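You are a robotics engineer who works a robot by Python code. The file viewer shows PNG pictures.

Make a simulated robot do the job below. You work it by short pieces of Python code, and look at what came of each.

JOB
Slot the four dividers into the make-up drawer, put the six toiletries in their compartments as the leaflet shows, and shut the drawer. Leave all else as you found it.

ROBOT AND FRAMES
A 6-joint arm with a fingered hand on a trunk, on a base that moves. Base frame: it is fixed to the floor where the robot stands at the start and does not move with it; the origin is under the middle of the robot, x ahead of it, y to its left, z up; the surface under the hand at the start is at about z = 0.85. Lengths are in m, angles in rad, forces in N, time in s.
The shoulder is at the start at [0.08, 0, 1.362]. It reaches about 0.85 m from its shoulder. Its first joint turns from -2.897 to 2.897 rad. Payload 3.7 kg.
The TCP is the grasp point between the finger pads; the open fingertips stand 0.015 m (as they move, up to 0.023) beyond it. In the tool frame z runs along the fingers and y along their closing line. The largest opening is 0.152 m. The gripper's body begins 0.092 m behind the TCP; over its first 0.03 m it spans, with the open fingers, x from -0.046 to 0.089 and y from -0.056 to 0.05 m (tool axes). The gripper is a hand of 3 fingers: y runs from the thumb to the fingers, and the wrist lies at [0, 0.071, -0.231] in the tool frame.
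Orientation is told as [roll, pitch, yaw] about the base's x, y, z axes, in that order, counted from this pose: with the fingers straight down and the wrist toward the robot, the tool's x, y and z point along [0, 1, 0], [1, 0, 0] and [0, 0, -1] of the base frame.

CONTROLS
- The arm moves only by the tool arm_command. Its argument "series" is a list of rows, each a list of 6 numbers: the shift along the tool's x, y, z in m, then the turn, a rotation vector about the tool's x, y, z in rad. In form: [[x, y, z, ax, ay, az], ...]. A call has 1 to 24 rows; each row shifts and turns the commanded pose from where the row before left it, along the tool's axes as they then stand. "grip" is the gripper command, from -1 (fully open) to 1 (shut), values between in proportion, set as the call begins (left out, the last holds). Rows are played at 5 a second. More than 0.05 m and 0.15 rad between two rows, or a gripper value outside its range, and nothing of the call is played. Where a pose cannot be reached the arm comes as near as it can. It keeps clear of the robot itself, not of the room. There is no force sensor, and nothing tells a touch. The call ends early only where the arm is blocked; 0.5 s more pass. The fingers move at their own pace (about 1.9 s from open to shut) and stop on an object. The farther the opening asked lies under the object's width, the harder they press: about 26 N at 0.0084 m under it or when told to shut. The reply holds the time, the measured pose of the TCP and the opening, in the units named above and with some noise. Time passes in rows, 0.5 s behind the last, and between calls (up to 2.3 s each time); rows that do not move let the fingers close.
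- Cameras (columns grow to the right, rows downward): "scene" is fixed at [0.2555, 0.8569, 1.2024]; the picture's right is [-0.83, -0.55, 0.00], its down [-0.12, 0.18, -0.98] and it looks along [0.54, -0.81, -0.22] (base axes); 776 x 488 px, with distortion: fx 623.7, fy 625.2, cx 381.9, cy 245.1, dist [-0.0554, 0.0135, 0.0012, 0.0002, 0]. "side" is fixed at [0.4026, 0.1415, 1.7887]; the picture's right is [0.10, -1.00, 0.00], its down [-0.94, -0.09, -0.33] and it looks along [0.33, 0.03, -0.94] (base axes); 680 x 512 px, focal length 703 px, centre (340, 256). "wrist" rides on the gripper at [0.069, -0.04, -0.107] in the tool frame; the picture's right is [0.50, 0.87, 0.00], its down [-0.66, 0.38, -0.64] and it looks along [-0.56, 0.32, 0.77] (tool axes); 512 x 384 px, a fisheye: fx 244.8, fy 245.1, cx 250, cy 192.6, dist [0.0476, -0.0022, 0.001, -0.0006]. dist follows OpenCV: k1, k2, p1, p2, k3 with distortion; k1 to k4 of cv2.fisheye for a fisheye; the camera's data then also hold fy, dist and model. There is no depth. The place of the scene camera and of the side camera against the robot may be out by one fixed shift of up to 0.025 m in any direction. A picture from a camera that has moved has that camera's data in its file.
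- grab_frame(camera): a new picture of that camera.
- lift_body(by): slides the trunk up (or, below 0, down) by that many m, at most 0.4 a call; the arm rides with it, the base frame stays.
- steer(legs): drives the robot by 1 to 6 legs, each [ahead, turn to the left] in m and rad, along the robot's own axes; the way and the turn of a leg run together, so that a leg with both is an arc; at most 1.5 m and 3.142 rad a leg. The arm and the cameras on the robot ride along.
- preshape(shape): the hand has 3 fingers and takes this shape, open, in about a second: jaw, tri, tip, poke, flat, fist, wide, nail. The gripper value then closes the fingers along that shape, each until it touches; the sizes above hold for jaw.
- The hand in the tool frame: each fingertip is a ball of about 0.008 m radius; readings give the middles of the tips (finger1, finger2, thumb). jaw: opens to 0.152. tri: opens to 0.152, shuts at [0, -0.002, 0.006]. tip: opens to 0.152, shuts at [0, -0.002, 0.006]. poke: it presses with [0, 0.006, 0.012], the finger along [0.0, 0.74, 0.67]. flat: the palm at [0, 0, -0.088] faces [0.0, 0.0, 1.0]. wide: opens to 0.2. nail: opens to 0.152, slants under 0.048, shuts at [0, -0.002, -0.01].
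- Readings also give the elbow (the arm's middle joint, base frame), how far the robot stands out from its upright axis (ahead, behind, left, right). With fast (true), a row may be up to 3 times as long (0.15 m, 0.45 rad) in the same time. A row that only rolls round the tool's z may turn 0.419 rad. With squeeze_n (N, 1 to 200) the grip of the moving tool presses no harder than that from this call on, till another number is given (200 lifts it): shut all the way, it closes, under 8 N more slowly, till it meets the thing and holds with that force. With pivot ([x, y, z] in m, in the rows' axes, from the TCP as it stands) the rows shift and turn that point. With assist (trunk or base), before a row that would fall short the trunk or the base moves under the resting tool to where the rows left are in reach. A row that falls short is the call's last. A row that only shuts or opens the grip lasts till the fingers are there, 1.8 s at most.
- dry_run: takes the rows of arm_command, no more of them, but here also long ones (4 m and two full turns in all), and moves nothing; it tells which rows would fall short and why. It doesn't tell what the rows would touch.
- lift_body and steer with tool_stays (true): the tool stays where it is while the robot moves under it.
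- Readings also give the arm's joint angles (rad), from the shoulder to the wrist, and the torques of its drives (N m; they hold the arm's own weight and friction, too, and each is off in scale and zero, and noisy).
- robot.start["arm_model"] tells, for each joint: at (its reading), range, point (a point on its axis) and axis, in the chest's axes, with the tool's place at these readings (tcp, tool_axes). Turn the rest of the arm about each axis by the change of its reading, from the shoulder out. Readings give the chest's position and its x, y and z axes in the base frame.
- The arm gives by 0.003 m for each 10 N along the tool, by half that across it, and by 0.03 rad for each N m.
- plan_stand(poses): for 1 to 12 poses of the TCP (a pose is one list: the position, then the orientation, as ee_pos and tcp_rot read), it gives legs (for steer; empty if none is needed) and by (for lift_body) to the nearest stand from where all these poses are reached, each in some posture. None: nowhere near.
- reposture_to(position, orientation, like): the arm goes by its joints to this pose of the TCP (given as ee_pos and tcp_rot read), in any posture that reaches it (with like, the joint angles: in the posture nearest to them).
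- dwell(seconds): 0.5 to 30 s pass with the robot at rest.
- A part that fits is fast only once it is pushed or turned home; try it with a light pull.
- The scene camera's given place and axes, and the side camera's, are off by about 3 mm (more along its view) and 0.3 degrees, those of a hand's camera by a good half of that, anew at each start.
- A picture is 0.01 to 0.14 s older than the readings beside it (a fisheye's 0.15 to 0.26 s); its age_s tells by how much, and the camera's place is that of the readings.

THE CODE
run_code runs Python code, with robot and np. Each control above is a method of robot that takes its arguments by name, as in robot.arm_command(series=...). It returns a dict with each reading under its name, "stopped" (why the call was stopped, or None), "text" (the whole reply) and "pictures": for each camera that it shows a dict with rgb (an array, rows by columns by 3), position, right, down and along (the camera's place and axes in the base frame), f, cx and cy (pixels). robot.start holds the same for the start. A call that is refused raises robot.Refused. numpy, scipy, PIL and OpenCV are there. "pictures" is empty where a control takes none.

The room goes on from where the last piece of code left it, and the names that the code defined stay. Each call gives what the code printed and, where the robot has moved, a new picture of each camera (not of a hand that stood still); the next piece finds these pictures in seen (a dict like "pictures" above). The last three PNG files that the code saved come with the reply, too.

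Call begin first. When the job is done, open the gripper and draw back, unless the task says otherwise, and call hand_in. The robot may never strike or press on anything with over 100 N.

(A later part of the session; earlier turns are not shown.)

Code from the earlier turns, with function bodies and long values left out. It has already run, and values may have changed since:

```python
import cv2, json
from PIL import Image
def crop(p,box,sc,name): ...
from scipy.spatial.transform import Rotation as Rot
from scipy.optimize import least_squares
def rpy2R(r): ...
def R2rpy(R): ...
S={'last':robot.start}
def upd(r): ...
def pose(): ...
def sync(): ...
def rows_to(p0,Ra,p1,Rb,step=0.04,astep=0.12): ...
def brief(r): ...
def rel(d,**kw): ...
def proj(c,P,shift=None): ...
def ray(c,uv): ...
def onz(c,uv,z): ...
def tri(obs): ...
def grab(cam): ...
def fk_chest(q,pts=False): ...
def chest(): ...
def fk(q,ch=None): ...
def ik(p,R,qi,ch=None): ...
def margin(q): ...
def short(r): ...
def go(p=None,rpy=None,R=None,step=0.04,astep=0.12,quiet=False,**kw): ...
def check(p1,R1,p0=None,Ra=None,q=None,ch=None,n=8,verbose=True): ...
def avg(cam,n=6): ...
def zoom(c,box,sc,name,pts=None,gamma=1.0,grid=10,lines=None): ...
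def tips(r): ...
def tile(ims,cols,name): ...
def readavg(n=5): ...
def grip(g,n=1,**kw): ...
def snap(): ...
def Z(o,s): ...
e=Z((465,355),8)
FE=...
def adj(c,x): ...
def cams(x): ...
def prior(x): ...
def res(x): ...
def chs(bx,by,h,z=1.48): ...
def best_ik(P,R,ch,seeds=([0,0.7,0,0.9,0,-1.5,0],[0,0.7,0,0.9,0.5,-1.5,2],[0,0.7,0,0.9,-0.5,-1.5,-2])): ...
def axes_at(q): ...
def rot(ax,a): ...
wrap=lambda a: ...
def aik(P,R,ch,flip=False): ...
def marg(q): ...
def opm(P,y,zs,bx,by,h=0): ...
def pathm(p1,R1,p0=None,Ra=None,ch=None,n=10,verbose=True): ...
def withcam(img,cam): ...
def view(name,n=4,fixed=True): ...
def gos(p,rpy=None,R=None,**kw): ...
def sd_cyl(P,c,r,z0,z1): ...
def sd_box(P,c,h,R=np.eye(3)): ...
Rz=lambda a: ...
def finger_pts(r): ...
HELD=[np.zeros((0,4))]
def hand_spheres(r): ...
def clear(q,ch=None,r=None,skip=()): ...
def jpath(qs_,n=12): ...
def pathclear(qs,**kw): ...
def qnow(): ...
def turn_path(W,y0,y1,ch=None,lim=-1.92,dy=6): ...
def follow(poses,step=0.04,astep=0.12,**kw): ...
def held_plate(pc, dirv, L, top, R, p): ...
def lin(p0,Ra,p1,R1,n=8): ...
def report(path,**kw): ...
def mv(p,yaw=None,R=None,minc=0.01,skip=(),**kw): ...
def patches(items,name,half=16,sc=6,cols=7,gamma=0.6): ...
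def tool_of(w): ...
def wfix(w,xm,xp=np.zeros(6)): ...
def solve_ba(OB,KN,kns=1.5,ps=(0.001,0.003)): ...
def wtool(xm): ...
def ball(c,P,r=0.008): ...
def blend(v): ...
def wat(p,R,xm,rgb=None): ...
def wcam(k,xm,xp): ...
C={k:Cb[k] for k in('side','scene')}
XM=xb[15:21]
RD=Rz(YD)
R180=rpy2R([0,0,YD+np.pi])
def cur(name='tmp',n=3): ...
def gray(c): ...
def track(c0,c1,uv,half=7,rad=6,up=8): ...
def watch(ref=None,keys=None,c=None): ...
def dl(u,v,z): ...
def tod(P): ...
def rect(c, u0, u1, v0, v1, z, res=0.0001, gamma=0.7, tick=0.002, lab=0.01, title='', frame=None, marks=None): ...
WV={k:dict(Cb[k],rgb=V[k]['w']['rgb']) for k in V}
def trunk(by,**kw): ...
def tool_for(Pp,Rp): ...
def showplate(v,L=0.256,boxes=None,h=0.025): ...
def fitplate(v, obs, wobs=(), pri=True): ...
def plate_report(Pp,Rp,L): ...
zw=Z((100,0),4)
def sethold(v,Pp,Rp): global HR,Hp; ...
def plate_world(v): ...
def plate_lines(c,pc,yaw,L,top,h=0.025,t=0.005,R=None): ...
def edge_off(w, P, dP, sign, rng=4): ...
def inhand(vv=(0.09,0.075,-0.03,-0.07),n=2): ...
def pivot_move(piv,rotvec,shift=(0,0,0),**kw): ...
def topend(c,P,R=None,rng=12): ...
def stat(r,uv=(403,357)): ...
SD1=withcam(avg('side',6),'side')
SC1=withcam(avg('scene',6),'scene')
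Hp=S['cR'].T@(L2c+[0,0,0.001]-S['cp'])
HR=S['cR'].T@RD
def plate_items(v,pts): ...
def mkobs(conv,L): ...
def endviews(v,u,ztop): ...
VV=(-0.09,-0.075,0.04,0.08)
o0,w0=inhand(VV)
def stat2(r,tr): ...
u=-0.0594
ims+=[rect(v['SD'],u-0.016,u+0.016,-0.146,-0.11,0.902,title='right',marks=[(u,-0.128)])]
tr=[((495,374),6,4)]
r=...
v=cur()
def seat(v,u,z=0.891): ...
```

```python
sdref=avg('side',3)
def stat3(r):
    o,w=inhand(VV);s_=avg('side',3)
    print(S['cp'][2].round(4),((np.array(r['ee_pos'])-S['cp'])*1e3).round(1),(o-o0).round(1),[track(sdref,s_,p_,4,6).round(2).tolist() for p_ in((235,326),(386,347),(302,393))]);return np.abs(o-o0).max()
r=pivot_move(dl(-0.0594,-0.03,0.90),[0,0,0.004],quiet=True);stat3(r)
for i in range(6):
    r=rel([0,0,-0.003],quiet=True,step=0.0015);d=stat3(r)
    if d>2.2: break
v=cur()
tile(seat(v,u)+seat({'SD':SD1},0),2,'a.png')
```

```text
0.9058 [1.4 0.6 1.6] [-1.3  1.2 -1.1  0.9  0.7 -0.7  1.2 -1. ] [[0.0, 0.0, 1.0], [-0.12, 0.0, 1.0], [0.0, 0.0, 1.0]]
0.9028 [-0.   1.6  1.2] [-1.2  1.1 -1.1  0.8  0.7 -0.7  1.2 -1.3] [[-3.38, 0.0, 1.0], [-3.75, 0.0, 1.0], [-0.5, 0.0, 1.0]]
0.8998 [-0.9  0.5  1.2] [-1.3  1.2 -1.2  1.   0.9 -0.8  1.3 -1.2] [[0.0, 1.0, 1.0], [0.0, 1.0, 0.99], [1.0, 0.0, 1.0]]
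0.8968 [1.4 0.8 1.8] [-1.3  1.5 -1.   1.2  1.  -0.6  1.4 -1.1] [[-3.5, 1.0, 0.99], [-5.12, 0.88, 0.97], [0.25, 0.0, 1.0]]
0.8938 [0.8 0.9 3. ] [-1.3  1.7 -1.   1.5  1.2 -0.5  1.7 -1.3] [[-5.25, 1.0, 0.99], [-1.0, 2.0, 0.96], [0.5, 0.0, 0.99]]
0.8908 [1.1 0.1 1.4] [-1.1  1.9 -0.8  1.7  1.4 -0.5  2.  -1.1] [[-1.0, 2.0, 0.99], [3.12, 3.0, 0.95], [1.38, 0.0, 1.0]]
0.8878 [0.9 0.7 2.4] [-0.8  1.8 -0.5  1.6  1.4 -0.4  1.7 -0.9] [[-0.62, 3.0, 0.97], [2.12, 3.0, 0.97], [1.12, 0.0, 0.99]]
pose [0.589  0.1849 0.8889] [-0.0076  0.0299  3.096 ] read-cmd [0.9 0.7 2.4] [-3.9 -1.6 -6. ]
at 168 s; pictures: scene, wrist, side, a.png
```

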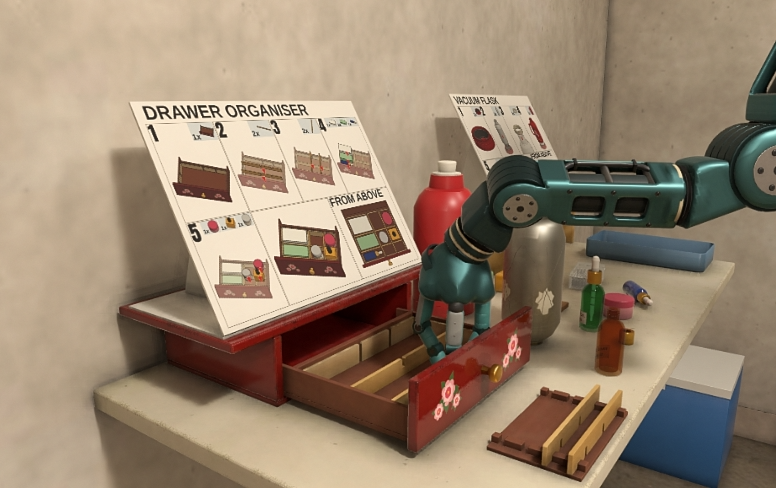

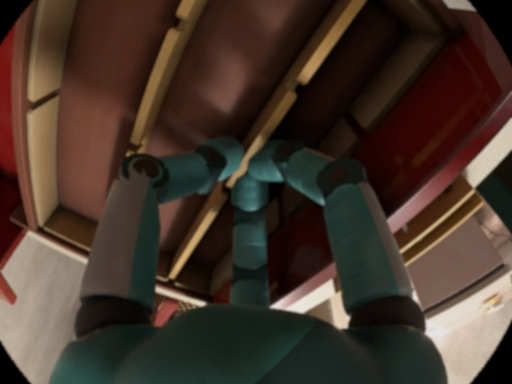

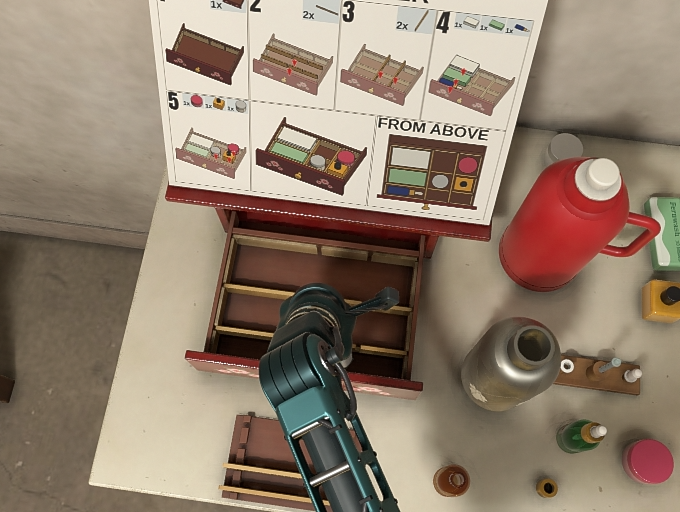

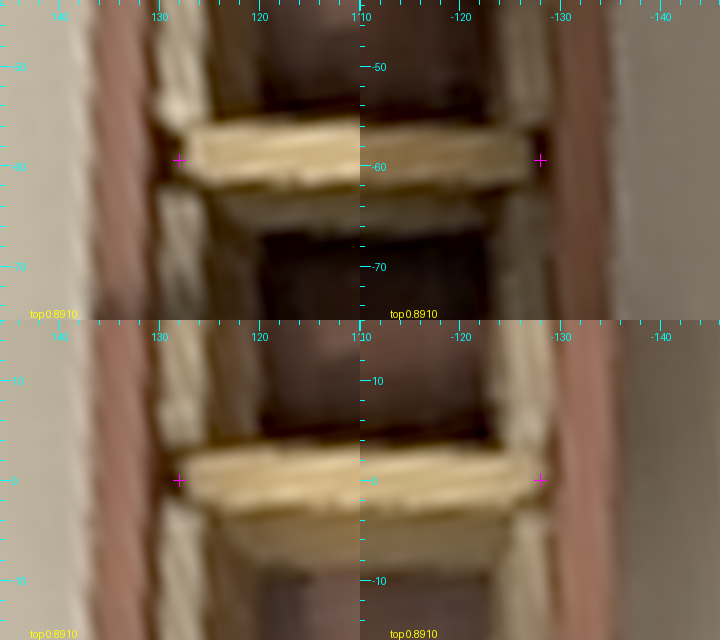

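```python
r=rel([0,0,-0.002],quiet=True);stat3(r)
r=rel([0,0,0.0015],quiet=True);stat3(r)
grip(0.80);r=upd(robot.dwell(seconds=0.5));print(r['fingertips'])
HELD[0]=np.zeros((0,4))
rel([0.001,0,0.012],step=0.004)
rel([0.004,0,0.09],step=0.015)
mv([0.43,0.22,0.99],R=R180)
SD2=withcam(avg('side',6),'side');SC2=withcam(avg('scene',6),'scene')
zoom(SD2,(180,200,440,410),5,'a.png',gamma=0.7)
zoom(SC2,(270,290,550,460),5,'b.png',gamma=0.7)
print(track(SC1,SC2,(495,374),6,4),track(SC1,SC2,(360,349),5,4))
```

```text
0.8858 [0.9 0.8 4.1] [-0.1  1.3 -0.1  1.4  1.  -0.3  1.3 -0.8] [[-0.62, 3.0, 0.97], [2.25, 3.0, 0.97], [3.0, -0.88, 0.99]]
0.8873 [0.9 0.9 2.6] [ 0.   1.2  0.2  1.1  1.1 -0.4  1.3 -0.9] [[-0.5, 3.0, 0.97], [-4.75, 2.0, 0.94], [0.5, 1.0, 0.99]]
w 0.013 [[0.0102, 0.005, 0.0048], [-0.0103, 0.0064, 0.0043], [0.0002, -0.0145, 0.0058]] None
[[0.0098, 0.0065, 0.0044], [-0.0103, 0.0064, 0.0043], [0.0002, -0.0145, 0.0058]]
t 171.8 pos [0.5903, 0.1841, 0.8999] rot [-0.005, 0.031, 3.093] w 0.0119 stop None q [-0.513, 0.251, 0.0, 1.37, -0.424, -1.014, -2.466]
t 173.6 pos [0.5952, 0.1849, 0.9904] rot [-0.005, 0.031, 3.093] w 0.0157 stop None q [-0.508, 0.284, 0.0, 1.667, -0.367, -1.316, -2.609]
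t 175.6 pos [0.4324, 0.2219, 0.9921] rot [-0.001, 0.002, 3.099] w 0.0157 stop None q [-0.89, 0.014, 0.0, 2.042, -0.543, -1.588, -2.354]
[-0.125 -0.125  0.92 ] [-0.125  0.125  0.99 ]
at 176 s; pictures: scene, wrist, side, a.png, b.png
```

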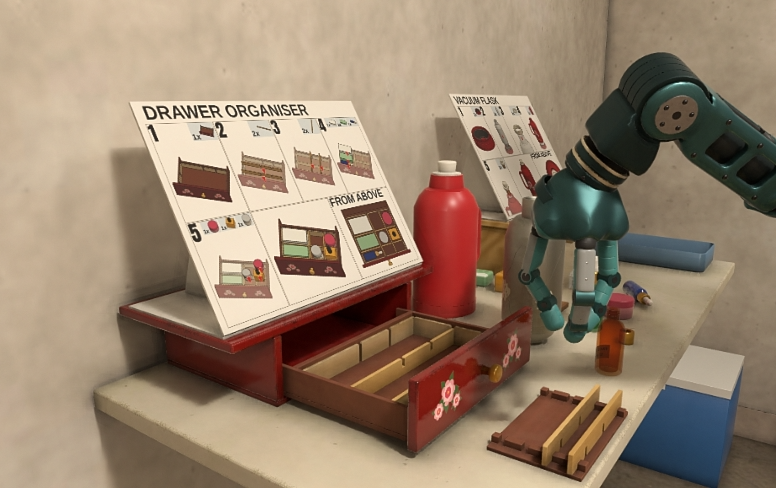

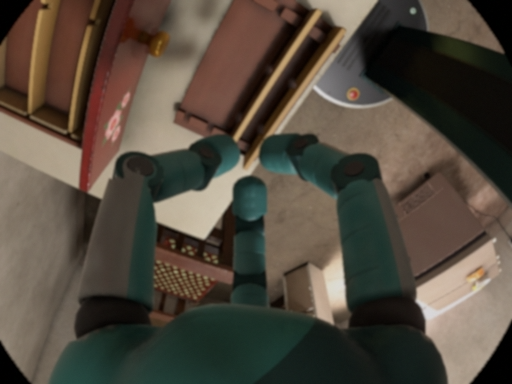

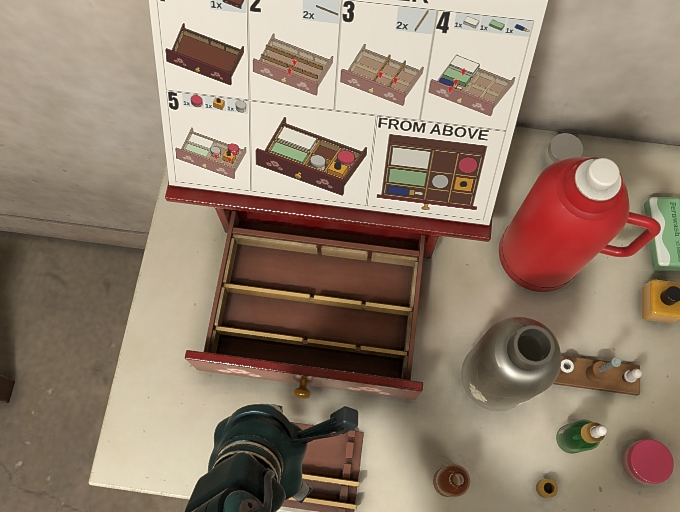

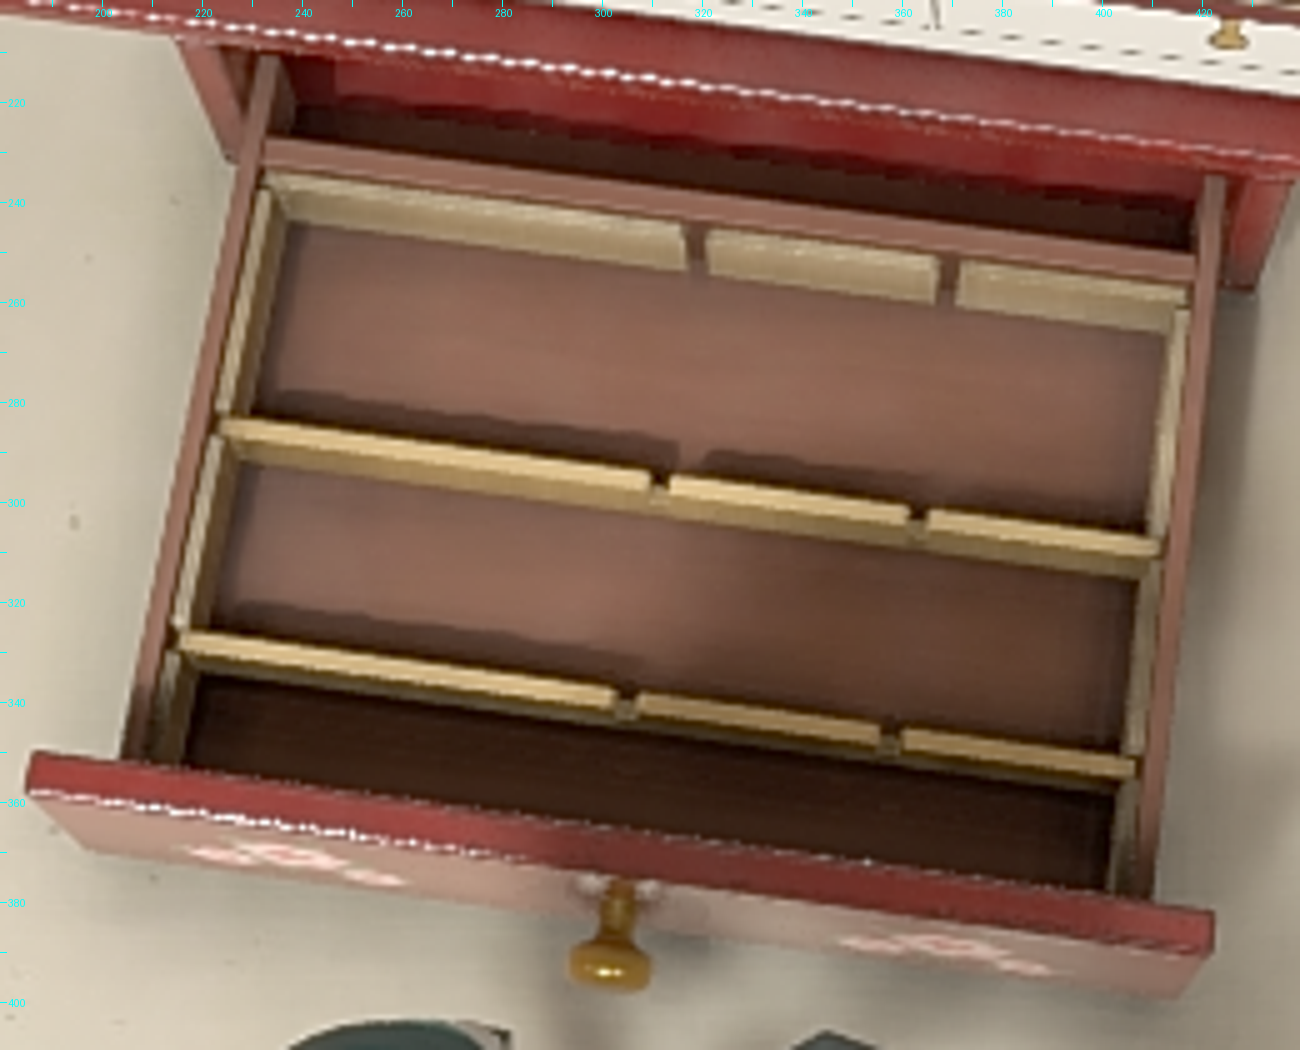

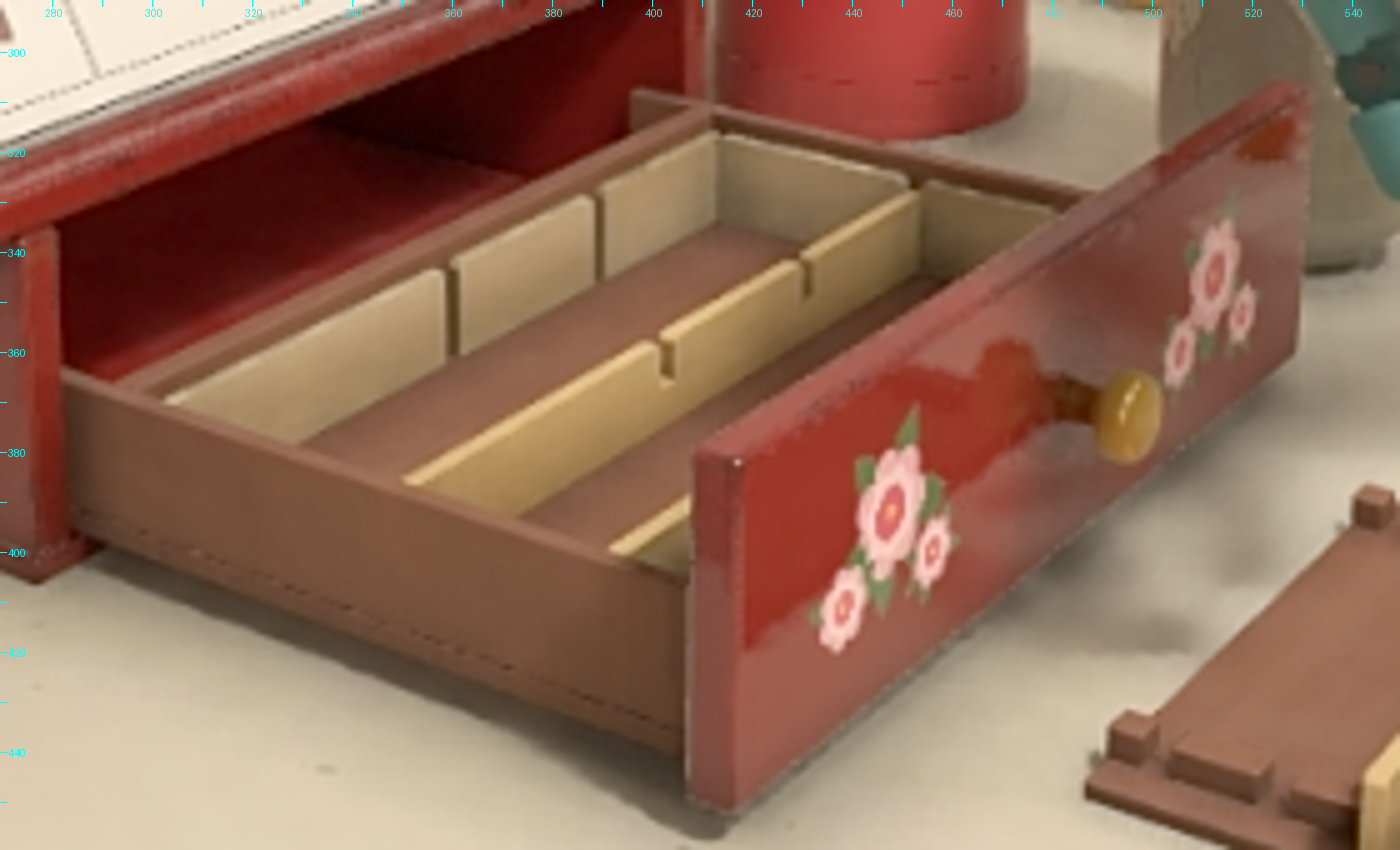

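```python
def onplane(c_,uv,P0,n):
    d=ray(c_,uv);o=np.array(c_['position']);return o+d*((np.array(P0)-o)@n)/(d@n)
S1c=np.array([0.4245,0.2032,0.879]);S2c=np.array([0.3976,0.2042,0.879])
for Sc,L in((S1c,[(769,670),(769,738),(921,487),(920,558)]),(S2c,[(969,732),(968,800),(1109,548),(1107,612)])):
    print([(RD.T@(onplane(C['scene'],e(X,Y),Sc-0.0025*RD[:,0],RD[:,0])-Sc)*1e3).round(1)[1:].tolist() for X,Y in L])
ims=[]
for vv in(0.0077,-0.0623):
    ims+=[rect(SD2,0.055,0.087,vv-0.016,vv+0.016,0.896,title='back .896',marks=[(0.0725,vv)]),rect(SD2,-0.016,0.016,vv-0.016,vv+0.016,0.891,title='L1',marks=[(0.0005,vv)]),rect(SD2,-0.075,-0.043,vv-0.016,vv+0.016,0.891,title='L2',marks=[(-0.059,vv)]),rect(WV['v6'],-0.116,-0.084,vv-0.016,vv+0.016,0.896,title='v6 front',marks=[(-0.1,vv)])]
    ims+=[rect(WV['v6'],0.055,0.087,vv-0.016,vv+0.016,0.896,title='v6 back',marks=[(0.0725,vv)]),rect(SC2,0.055,0.087,vv-0.016,vv+0.016,0.896,title='scene back',marks=[(0.0725,vv)]),rect(WV['v2'],-0.116,-0.084,vv-0.016,vv+0.016,0.896,title='v2 front',marks=[(-0.1,vv)]),rect(WV['v7'],-0.116,-0.084,vv-0.016,vv+0.016,0.896,title='v7 front',marks=[(-0.1,vv)])]
tile(ims,4,'a.png')
```

```text
[[45.6, -10.2], [43.4, -21.4], [-14.6, -9.6], [-17.0, -21.8]]
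[[45.1, -10.6], [42.8, -21.7], [-14.8, -10.9], [-17.0, -21.8]]
at 176 s; pictures: a.png
```

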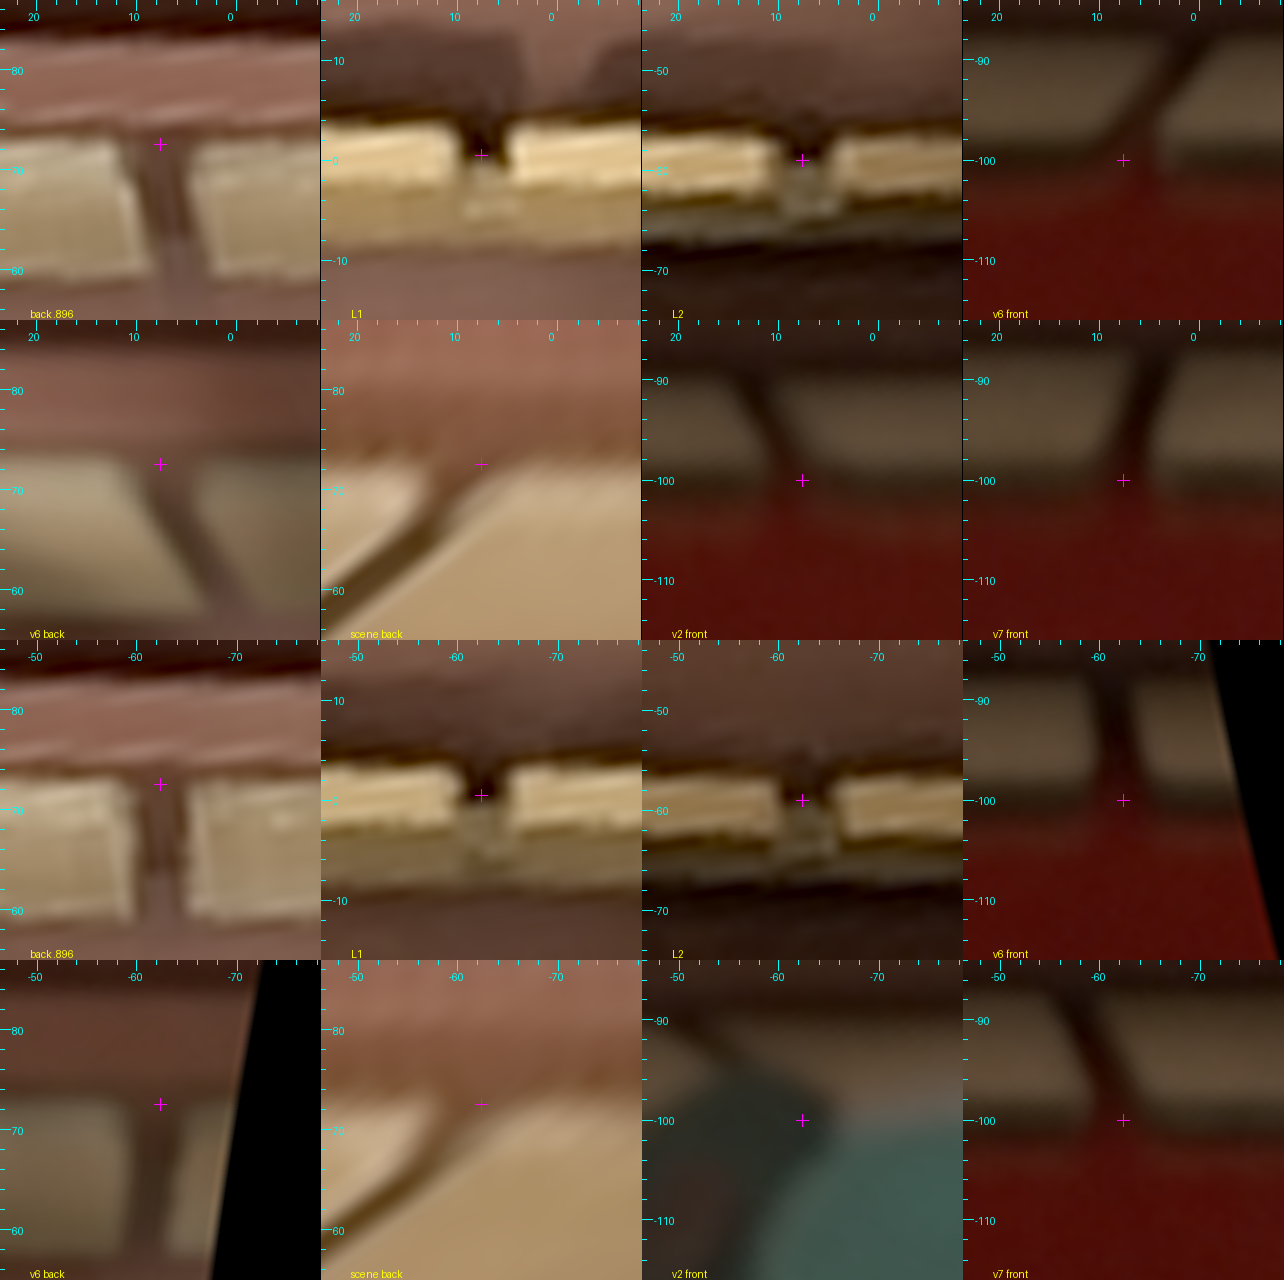

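```python
def pick_plate(Sc,L,voff,yawp,zt=0.8795):
    global Hp,HR
    Rp=Rz(yawp);R=rpy2R([0,0,yawp+np.pi]);g=Sc+Rp@np.array([-0.0045,voff,0])
    mv([g[0],g[1],0.90],R=R,step=0.015,minc=0.0)
    v=cur()
    zoom(v['W'],(150,30,370,270),4,'c.png',lines=plate_lines(v['W'],Sc,yawp,L,0.879,h=0.024)+[ball(v['W'],P) for P in v['T']],gamma=0.7)
    return g,Rp
def pick_plate2(Sc,L,g,Rp,zt=0.8795):
    global Hp,HR
    ref=avg('scene',3)
    for z in(0.889,0.884,zt):
        r=go([g[0],g[1],z],step=0.004,quiet=True);print(((np.array(r['ee_pos'])-S['cp'])*1e3).round(1),end='');watch(ref)
    r=grip(1.0,squeeze_n=15);r=upd(robot.dwell(seconds=1));print(r['fingertips']);watch(ref)
    Hp=S['cR'].T@(Sc+[0.001,0,0]-S['cp']);HR=S['cR'].T@Rp
    HELD[0]=held_plate(Sc,Rp[:,1],L,0.879,S['cR'],S['cp'])
    for z in(0.884,0.895):
        r=go([g[0],g[1],z],step=0.003,quiet=True);watch(ref)
WATCH={'S1l':FE['S1l'][1],'S2l':FE['S2l'][1],'rack':(581,478),'rackB':(488,447)}
grip(0.6);grip(0.78)
g,Rp=pick_plate(S1c,0.173,0.015,-0.040)
```

```text
w 0.0312 [[0.0201, 0.0103, 0.006], [-0.0197, 0.0123, 0.0065], [-0.0002, -0.0242, 0.0056]] None
w 0.0164 [[0.0138, 0.0074, 0.0062], [-0.0143, 0.0081, 0.0057], [0.0005, -0.016, 0.0064]] None
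t 180.1 pos [0.422, 0.2194, 0.9003] rot [-0.001, 0.0, 3.101] w 0.0158 stop None q [-0.915, -0.054, 0.0, 1.765, -0.574, -1.306, -2.15]
pose [0.4211 0.2189 0.9003] [-0.0004  0.0004  3.1012] read-cmd [1.4 0.9 0.3] [ 0.9 -2.  -0.6]
at 181 s; pictures: scene, wrist, side, c.png
```

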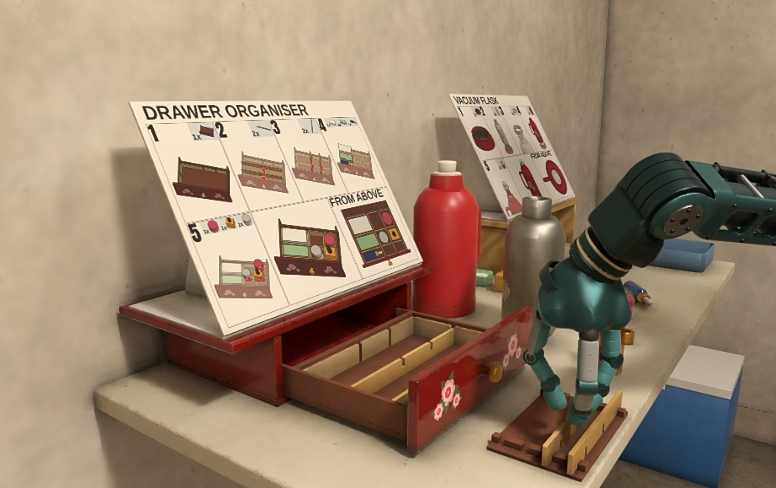

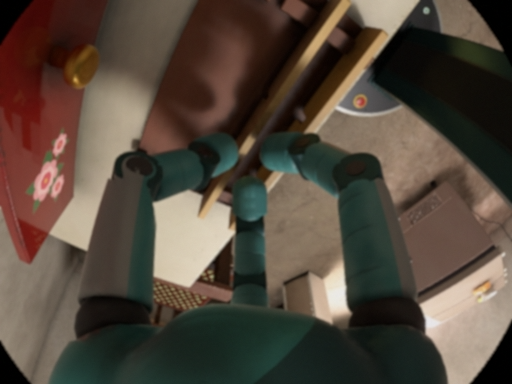

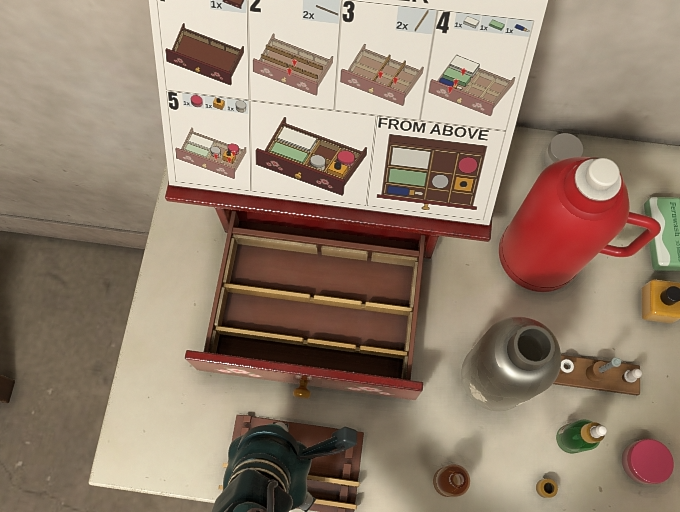

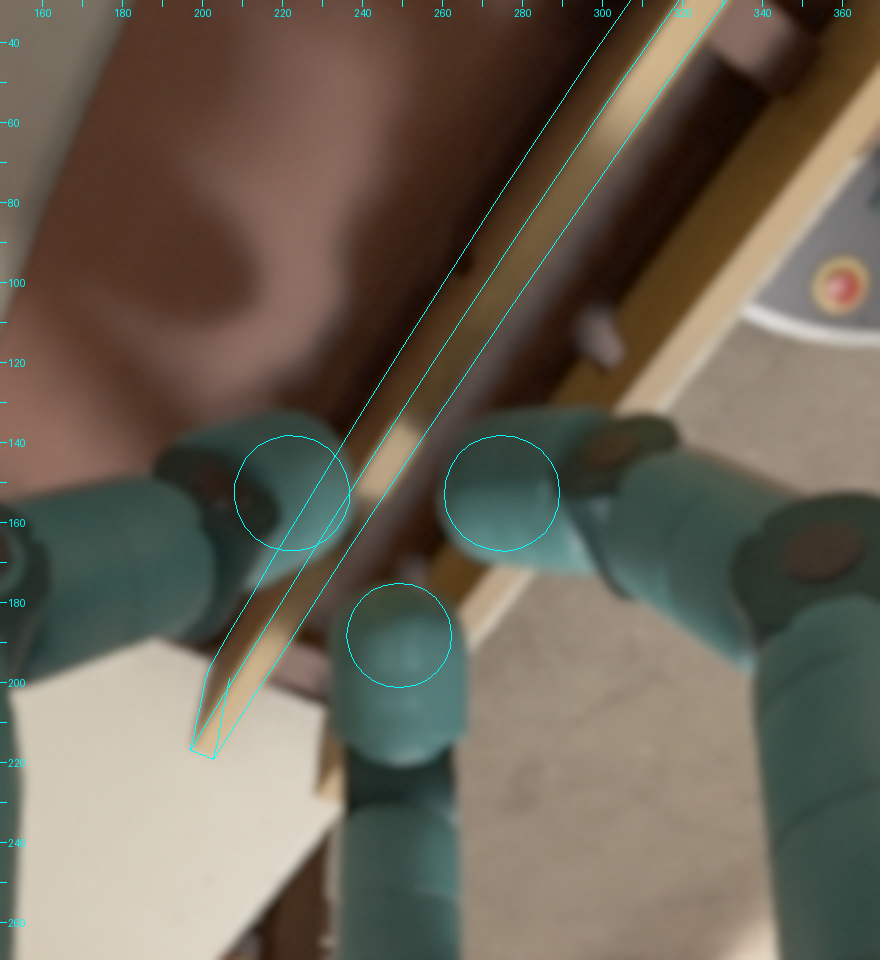

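```python
pick_plate2(S1c,0.173,g,Rp)
mv(S['cp']*[1,1,0]+[0,0,0.99],step=0.015,minc=0.0)
RDS=RD@Rz(np.pi/2)
def carry_short(vs_):
    TPs=turn_path([0.51,0.38,1.285],150,-80)
    p,R=tool_for(dl(-0.008,vs_,1.0),RDS)
    p1=lin(S['cp'],S['cR'],TPs[0][0],TPs[0][1]);p3=lin(TPs[-1][0],TPs[-1][1],p,R)
    m,pc=report(p1+TPs+p3);assert m>0.03 and pc[0][0]>0.015
    follow(p1+TPs+p3,step=0.025,astep=0.07)
    trunk(-0.03)
    p,R=tool_for(dl(-0.008,vs_,0.935),RDS);print([round(marg(aik(p+[0,0,dz],R,chest())),2) for dz in(0,-0.02,-0.05)])
    mv(p,R=R,step=0.012,minc=0.001)
carry_short(0.0076)
v=cur()
LS=0.173
conv=patches(plate_items(v,[(0,-LS/2,0),(0,-LS/2,-0.023),(0.0025,-0.0153,-0.024),(0.0025,0.0447,-0.024),(0,LS/2,0)]),'a.png',half=12,sc=11,cols=5,gamma=0.8)
Pp,Rp=plate_world(v)
zoom(v['SC'],(340,260,510,390),7,'b.png',gamma=0.7)
zoom(v['W'],(100,0,400,310),4,'c.png',gamma=0.7,lines=plate_lines(v['W'],Pp[:2],0,LS,Pp[2],R=Rp,h=0.024))
```

```text
[1.3 1.1 0.9]    {'S1l': [0.0, 0.0, 1.0], 'S2l': [-0.12, 0.25, 0.99], 'rack': [0.0, 0.0, 1.0], 'rackB': [0.0, 0.0, 1.0]}
[ 0.2  1.2 -0.9]    {'S1l': [0.0, 0.0, 1.0], 'S2l': [-0.12, 0.25, 0.98], 'rack': [0.0, 0.0, 1.0], 'rackB': [0.0, 0.0, 1.0]}
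[1.  0.3 0.9]    {'S1l': [0.0, 0.0, 1.0], 'S2l': [0.0, 0.38, 0.97], 'rack': [0.0, 0.0, 1.0], 'rackB': [0.0, 0.0, 1.0]}
w 0.0047 [[0.0091, 0.0047, 0.0069], [-0.0081, 0.0035, 0.0065], [0.0, -0.0136, 0.0075]] None
[[0.0059, 0.0047, 0.003], [-0.0055, 0.0036, 0.0054], [0.0, -0.0118, 0.0065]]
    {'S1l': [-1.5, -1.25, 0.98], 'S2l': [0.0, 0.0, 1.0], 'rack': [0.0, 0.0, 1.0], 'rackB': [0.0, 0.0, 1.0]}
    {'S1l': [0.25, -5.75, 0.96], 'S2l': [0.0, 0.0, 1.0], 'rack': [0.0, 0.0, 1.0], 'rackB': [0.0, 0.0, 1.0]}
    {'S1l': [-1.0, -4.62, 0.77], 'S2l': [0.0, 0.0, 1.0], 'rack': [0.0, 0.0, 1.0], 'rackB': [0.0, 0.0, 1.0]}
t 189.0 pos [0.4212, 0.2176, 0.9901] rot [-0.002, 0.002, 3.101] w 0.0033 stop None q [-0.913, -0.01, 0.0, 2.063, -0.552, -1.593, -2.334]
margin 0.09 jump 0.16 [(0.02, 'cab', 'held'), (0.026, 'leaf', 'held'), (0.031, 'front', 'held'), (0.062, 'knob', 'held')]
t 213.3 pos [0.6315, 0.195, 1.0006] rot [0.0, 0.005, -1.611] w 0.0031 stop None q [-0.271, 0.534, 0.0, 1.3, 0.663, -1.581, 1.976]
t 214.3 pos [0.6307, 0.1964, 0.9701] rot [0.0, 0.003, -1.611] w 0.0031 stop None q [-0.272, 0.532, 0.0, 1.288, 0.663, -1.569, 1.967]
chest dz -0.0262
read-cmd [ 0.5396  0.0418 -0.4   ]
[np.float64(0.39), np.float64(0.35), np.float64(0.28)]
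t 215.3 pos [0.6297, 0.1972, 0.9345] rot [-0.002, 0.003, -1.611] w 0.0031 stop None q [-0.272, 0.525, 0.0, 1.164, 0.667, -1.466, 1.888]
pose [0.6306 0.1961 0.935 ] [-0.0002  0.0013 -1.6119] read-cmd [ 0.8 -0.5 -0.7] [ 3.  -0.1  1.6]
at 216 s; pictures: scene, wrist, side, a.png, b.png, c.png
```

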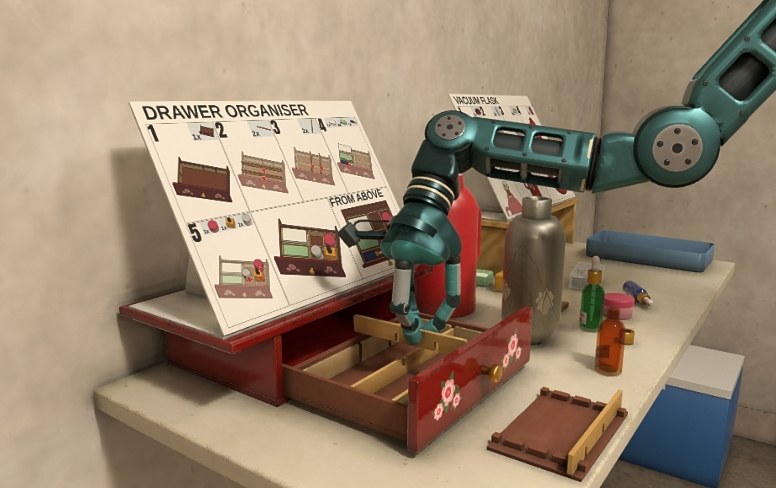

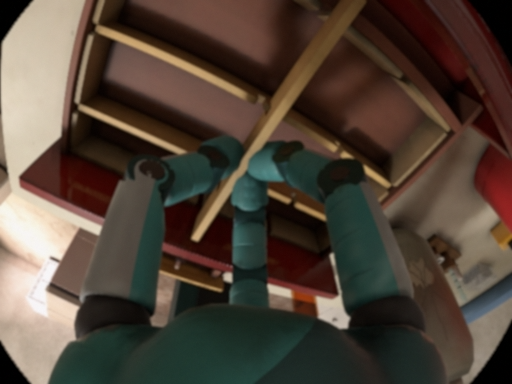

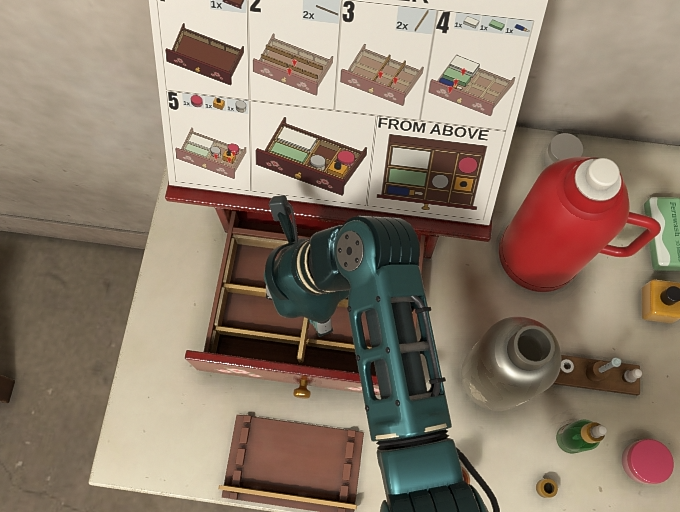

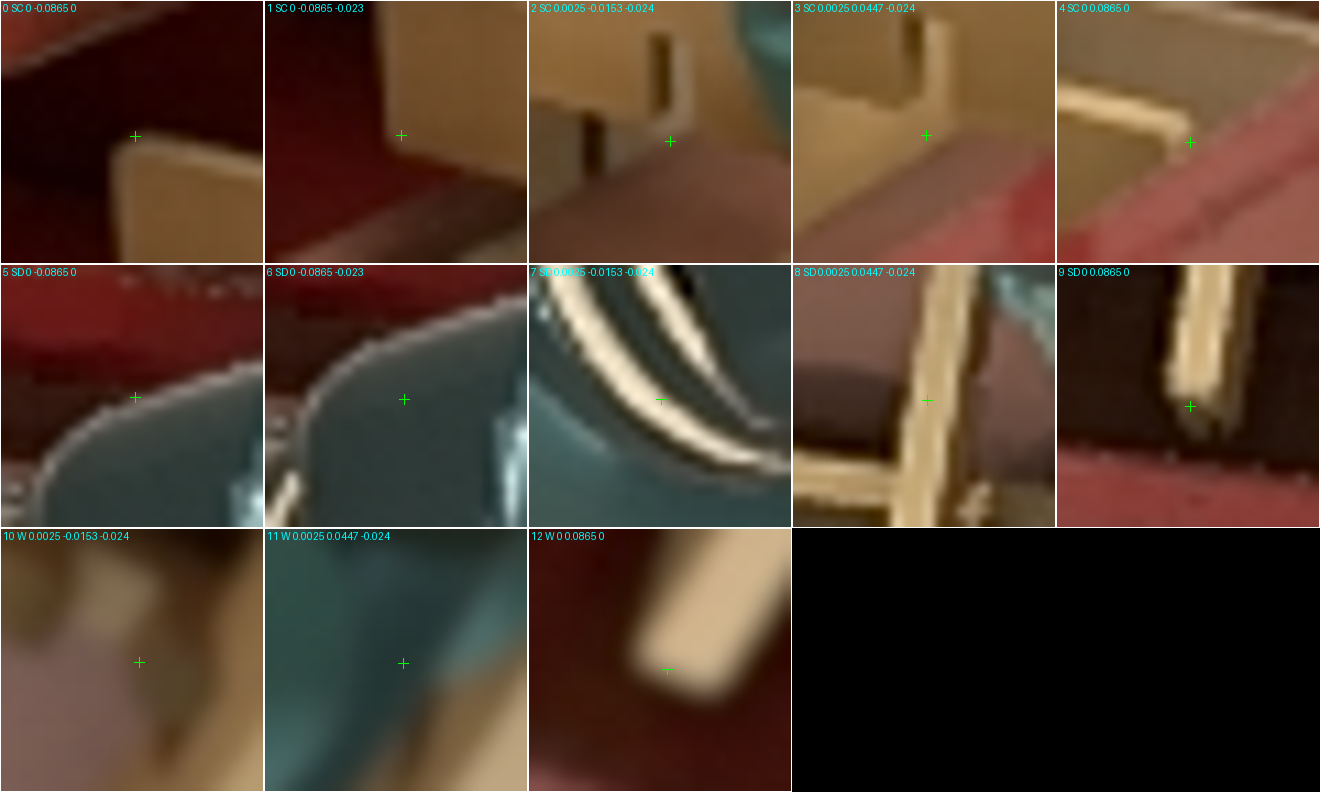

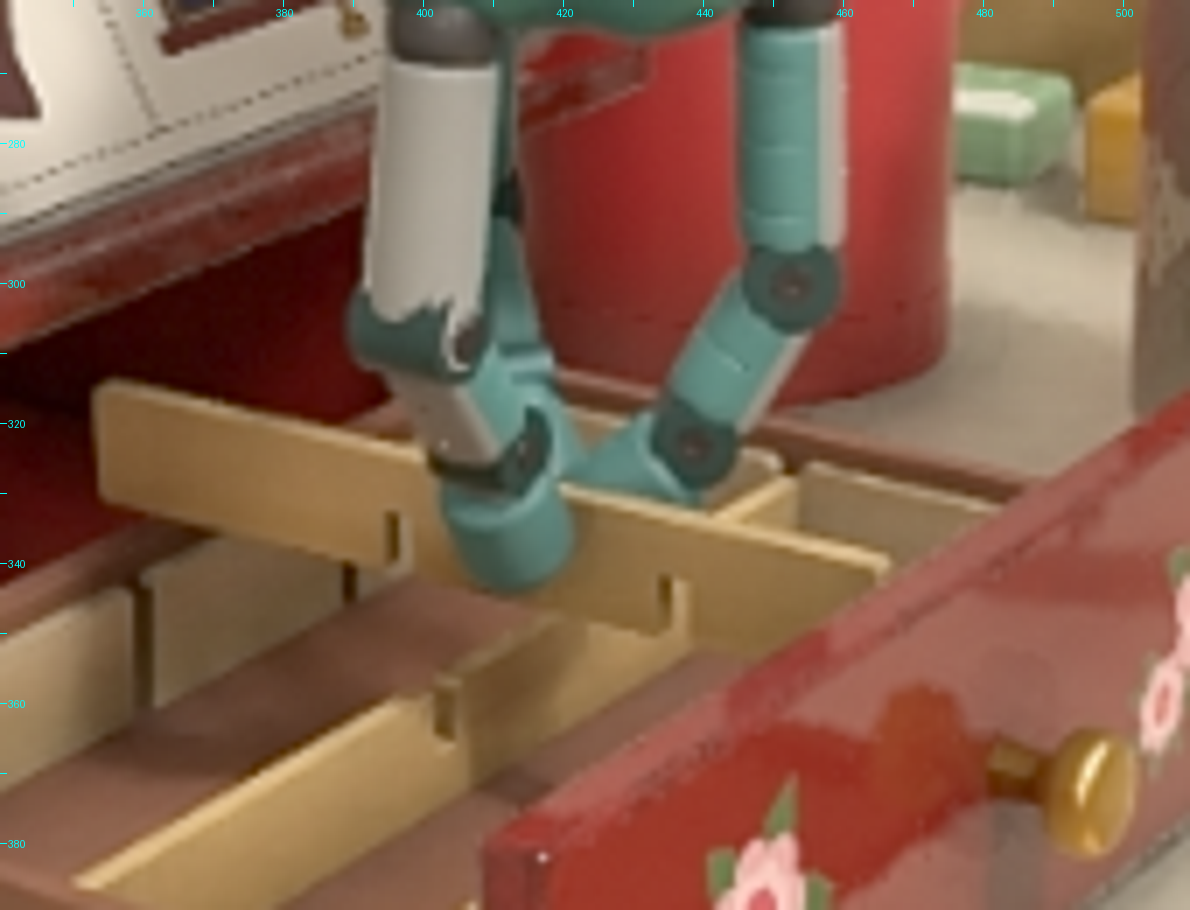

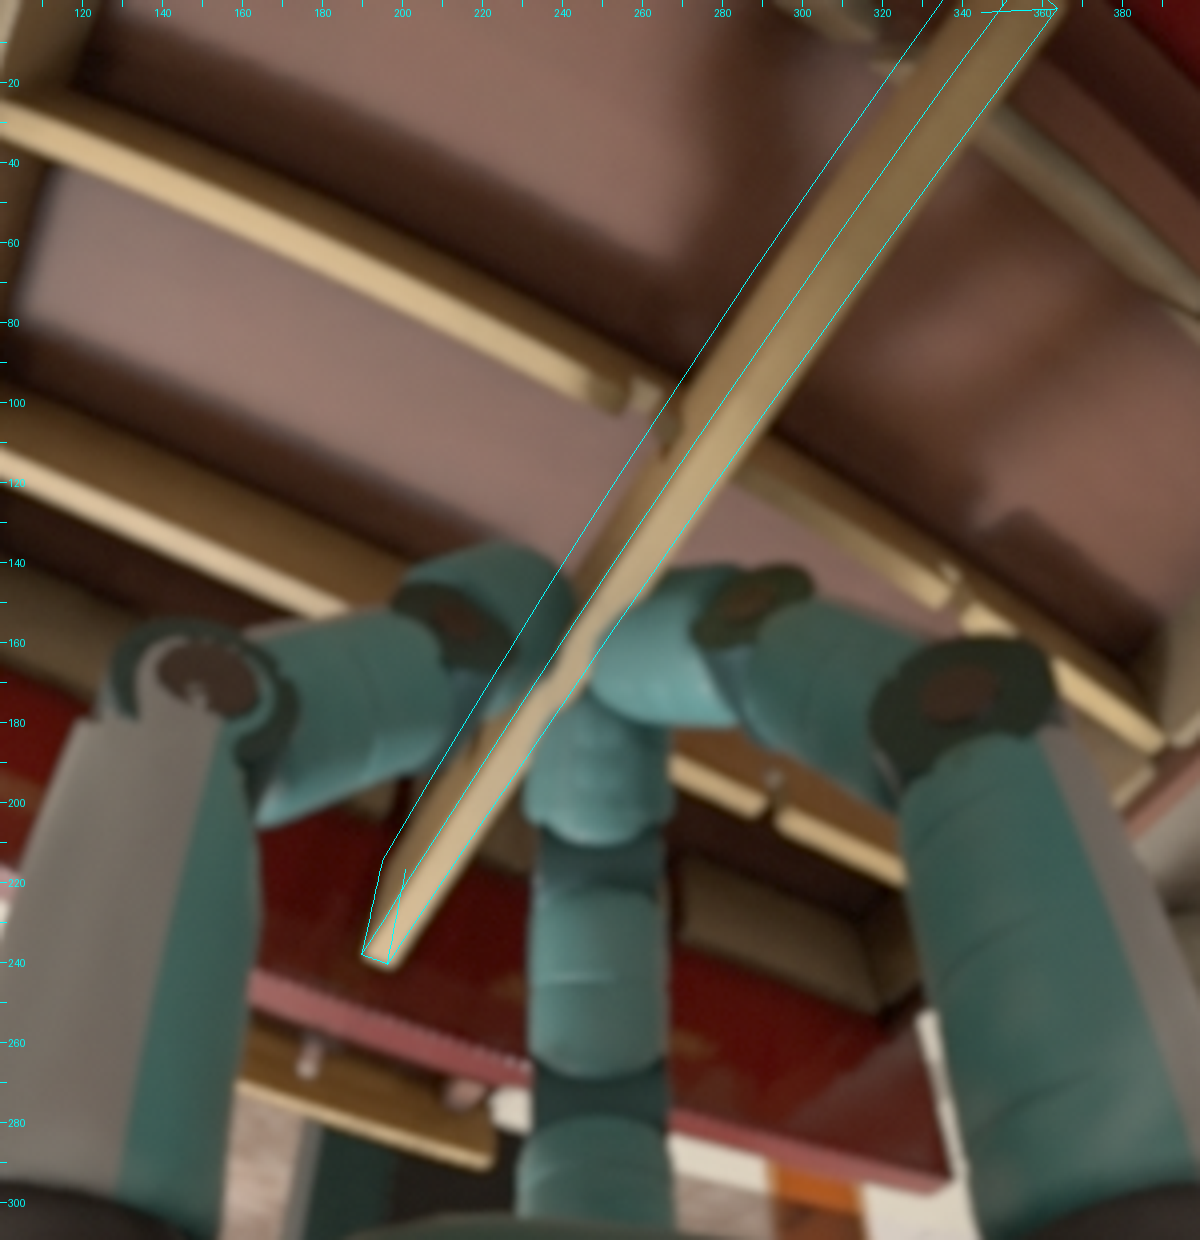

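```python
def edge_obs(c_,Pp,Rp,L,h=0.024,rng=4.0,n=30,thr=14):
    I=np.asarray(c_['rgb'],np.float32);Yl=cv2.GaussianBlur(I[...,1]-I[...,2],(0,0),0.6);RG_=I[...,0]-I[...,1]
    lc=Rp.T@(c_['position']-Pp);sd_=np.sign(lc[0]);H_,W_=Yl.shape;out=[];t=0.0022
    E=[((-sd_*t,-0.0003),(sd_*t,-h+0.0003)),((sd_*t,-h+0.0003),(-sd_*t,-0.0003))]
    for (x,w),(x2,w2) in E:
        for v_ in np.linspace(-L/2+0.006,L/2-0.006,n):
            X=np.array([x,v_,w]);u=proj(c_,Pp+Rp@X)[0];tt=proj(c_,Pp+Rp@(X+[0,0.001,0]))[0]-u;tt/=np.linalg.norm(tt);nn=np.array([-tt[1],tt[0]])
            nn*=np.sign(nn@(u-proj(c_,Pp+Rp@np.array([x2,v_,w2]))[0]))
            if not(7<u[0]<W_-7 and 7<u[1]<H_-7): continue
            ss=np.arange(-rng-1.5,rng+1.51,0.1);G=(u+ss[:,None,None]*nn+np.linspace(-2,2,5)[None,:,None]*tt).astype(np.float32)
            f=lambda A_:cv2.remap(A_,G[...,0],G[...,1],cv2.INTER_CUBIC).mean(1)
            pr=f(Yl);rg=f(RG_);dd=pr[:-30]-pr[30:];s2=ss[15:-15];i=dd.argmax()
            if dd[i]<thr or i in(0,len(dd)-1) or rg[i]<10 or pr[i]<28 or rg[i+30]<0: continue
            seg=pr[i:i+31];mid=(seg[0]+seg[-1])/2;j=np.argmin(np.abs(seg-mid))
            out.append((X,u+ss[i+j]*nn,nn))
    return out
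def fitplate2(v,L,obs,wobs=(),iters=3):
    Pp0,Rp0=plate_world(v);p,R=v['b'];x=np.zeros(12)
    def un(x): return Pp0+x[:3],Rot.from_rotvec(x[3:6]).as_matrix()@Rp0,p+x[6:9],Rot.from_rotvec(x[9:12]).as_matrix()@R
    EO={}
    def res(x,flat=True):
        Pp,Rp,pp,RR=un(x);cs={'SC':v['SC'],'SD':v['SD'],'W':wat(pp,RR,XM)}
        o=[(proj(cs[c_],Pp+Rp@np.array(X))[0]-uv)/(0.7 if c_=='W' else 0.4) for c_,X,uv in obs]+[(proj(cs['W'],X)[0]-uv)/0.7 for X,uv in wobs]
        if not flat: return o
        for c_,Lo in EO.items():
            if Lo: o.append(((proj(cs[c_],Pp+np.array([a_[0] for a_ in Lo])@Rp.T)-np.array([a_[1] for a_ in Lo]))*np.array([a_[2] for a_ in Lo])).sum(1)/(1.0 if c_=='W' else 0.7))
        return np.concatenate(o+[x[6:9]/0.001,x[9:]/0.003,x[3:6]/0.1])
    for it in range(iters+1):
        x=least_squares(res,x,x_scale=0.001,loss='soft_l1').x;Pp,Rp,pp,RR=un(x)
        Wc=wat(pp,RR,XM,v['W']['rgb'])
        if it<iters: EO={c_:edge_obs(cc,Pp,Rp,L,rng=(4 if c_=='W' else 2)/(1+0.5*it)) for c_,cc in(('SC',v['SC']),('SD',v['SD']),('W',Wc))}
    print('res',[r_.round(1).tolist() for r_ in res(x,False)],{k:len(a_) for k,a_ in EO.items()});print('hand corr',(x[6:]*1e3).round(1))
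    v['W2']=Wc;v['EO']=EO
    return Pp,Rp
def fitshow(v,Pp,Rp,L):
    ims=[]
    for cam,key,sc in(('SC','SC',6),('SD','SD',6),('W2','W',2.6)):
        c_=v[cam];ls=plate_lines(c_,Pp[:2],0,L,Pp[2],R=Rp,h=0.024);A_=np.concatenate(ls);lo=np.maximum(A_.min(0)-8,0);hi=A_.max(0)+8
        ims.append(zoom(c_,(*lo,*hi),sc,None,lines=ls,pts=[a_[1] for a_ in v['EO'][key]],gamma=0.7))
    o=Image.new('RGB',(sum(i.width for i in ims),max(i.height for i in ims)));X=0
    for i in ims: o.paste(i,(X,0));X+=i.width
    o.save('a.png')
obs=mkobs(conv,[(118,140),(388,145),(1190,122),(1194,394),(674,682)])
NT={'L1A':dl(0.0005,0.0075,0.891),'L1B':dl(0.0005,-0.0626,0.891),'L2A':dl(-0.0592,0.0074,0.891),'L2B':dl(-0.0592,-0.0627,0.891)}
wobs=[(NT['L1A'],zw(633,413)),(NT['L1B'],zw(956,608)),(NT['L2B'],zw(770,814))]
Pp,Rp=fitplate2(v,LS,obs,wobs);plate_report(Pp,Rp,LS);print(Rot.from_matrix(Rp@RDS.T).as_rotvec());fitshow(v,Pp,Rp,LS)
```

```text
res [[2.8, -1.3], [1.2, -2.1], [-1.3, -1.8], [-0.4, -0.4], [0.5, 1.8], [3.7, 2.9], [0.8, 0.8], [1.9, -0.5]] {'SC': 24, 'SD': 18, 'W': 18}
hand corr [ 0.   0.6  0.4 -3.8  0.2  1.4]
 end 1 top [-93.4   7.3 938. ] bottom [-93.9   8.6 913. ]
 end -1 top [ 79.5   7.3 935. ] bottom [ 79.1   8.6 910. ]
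[ 0.0495  0.0151 -0.0004]
at 216 s; pictures: a.png
```

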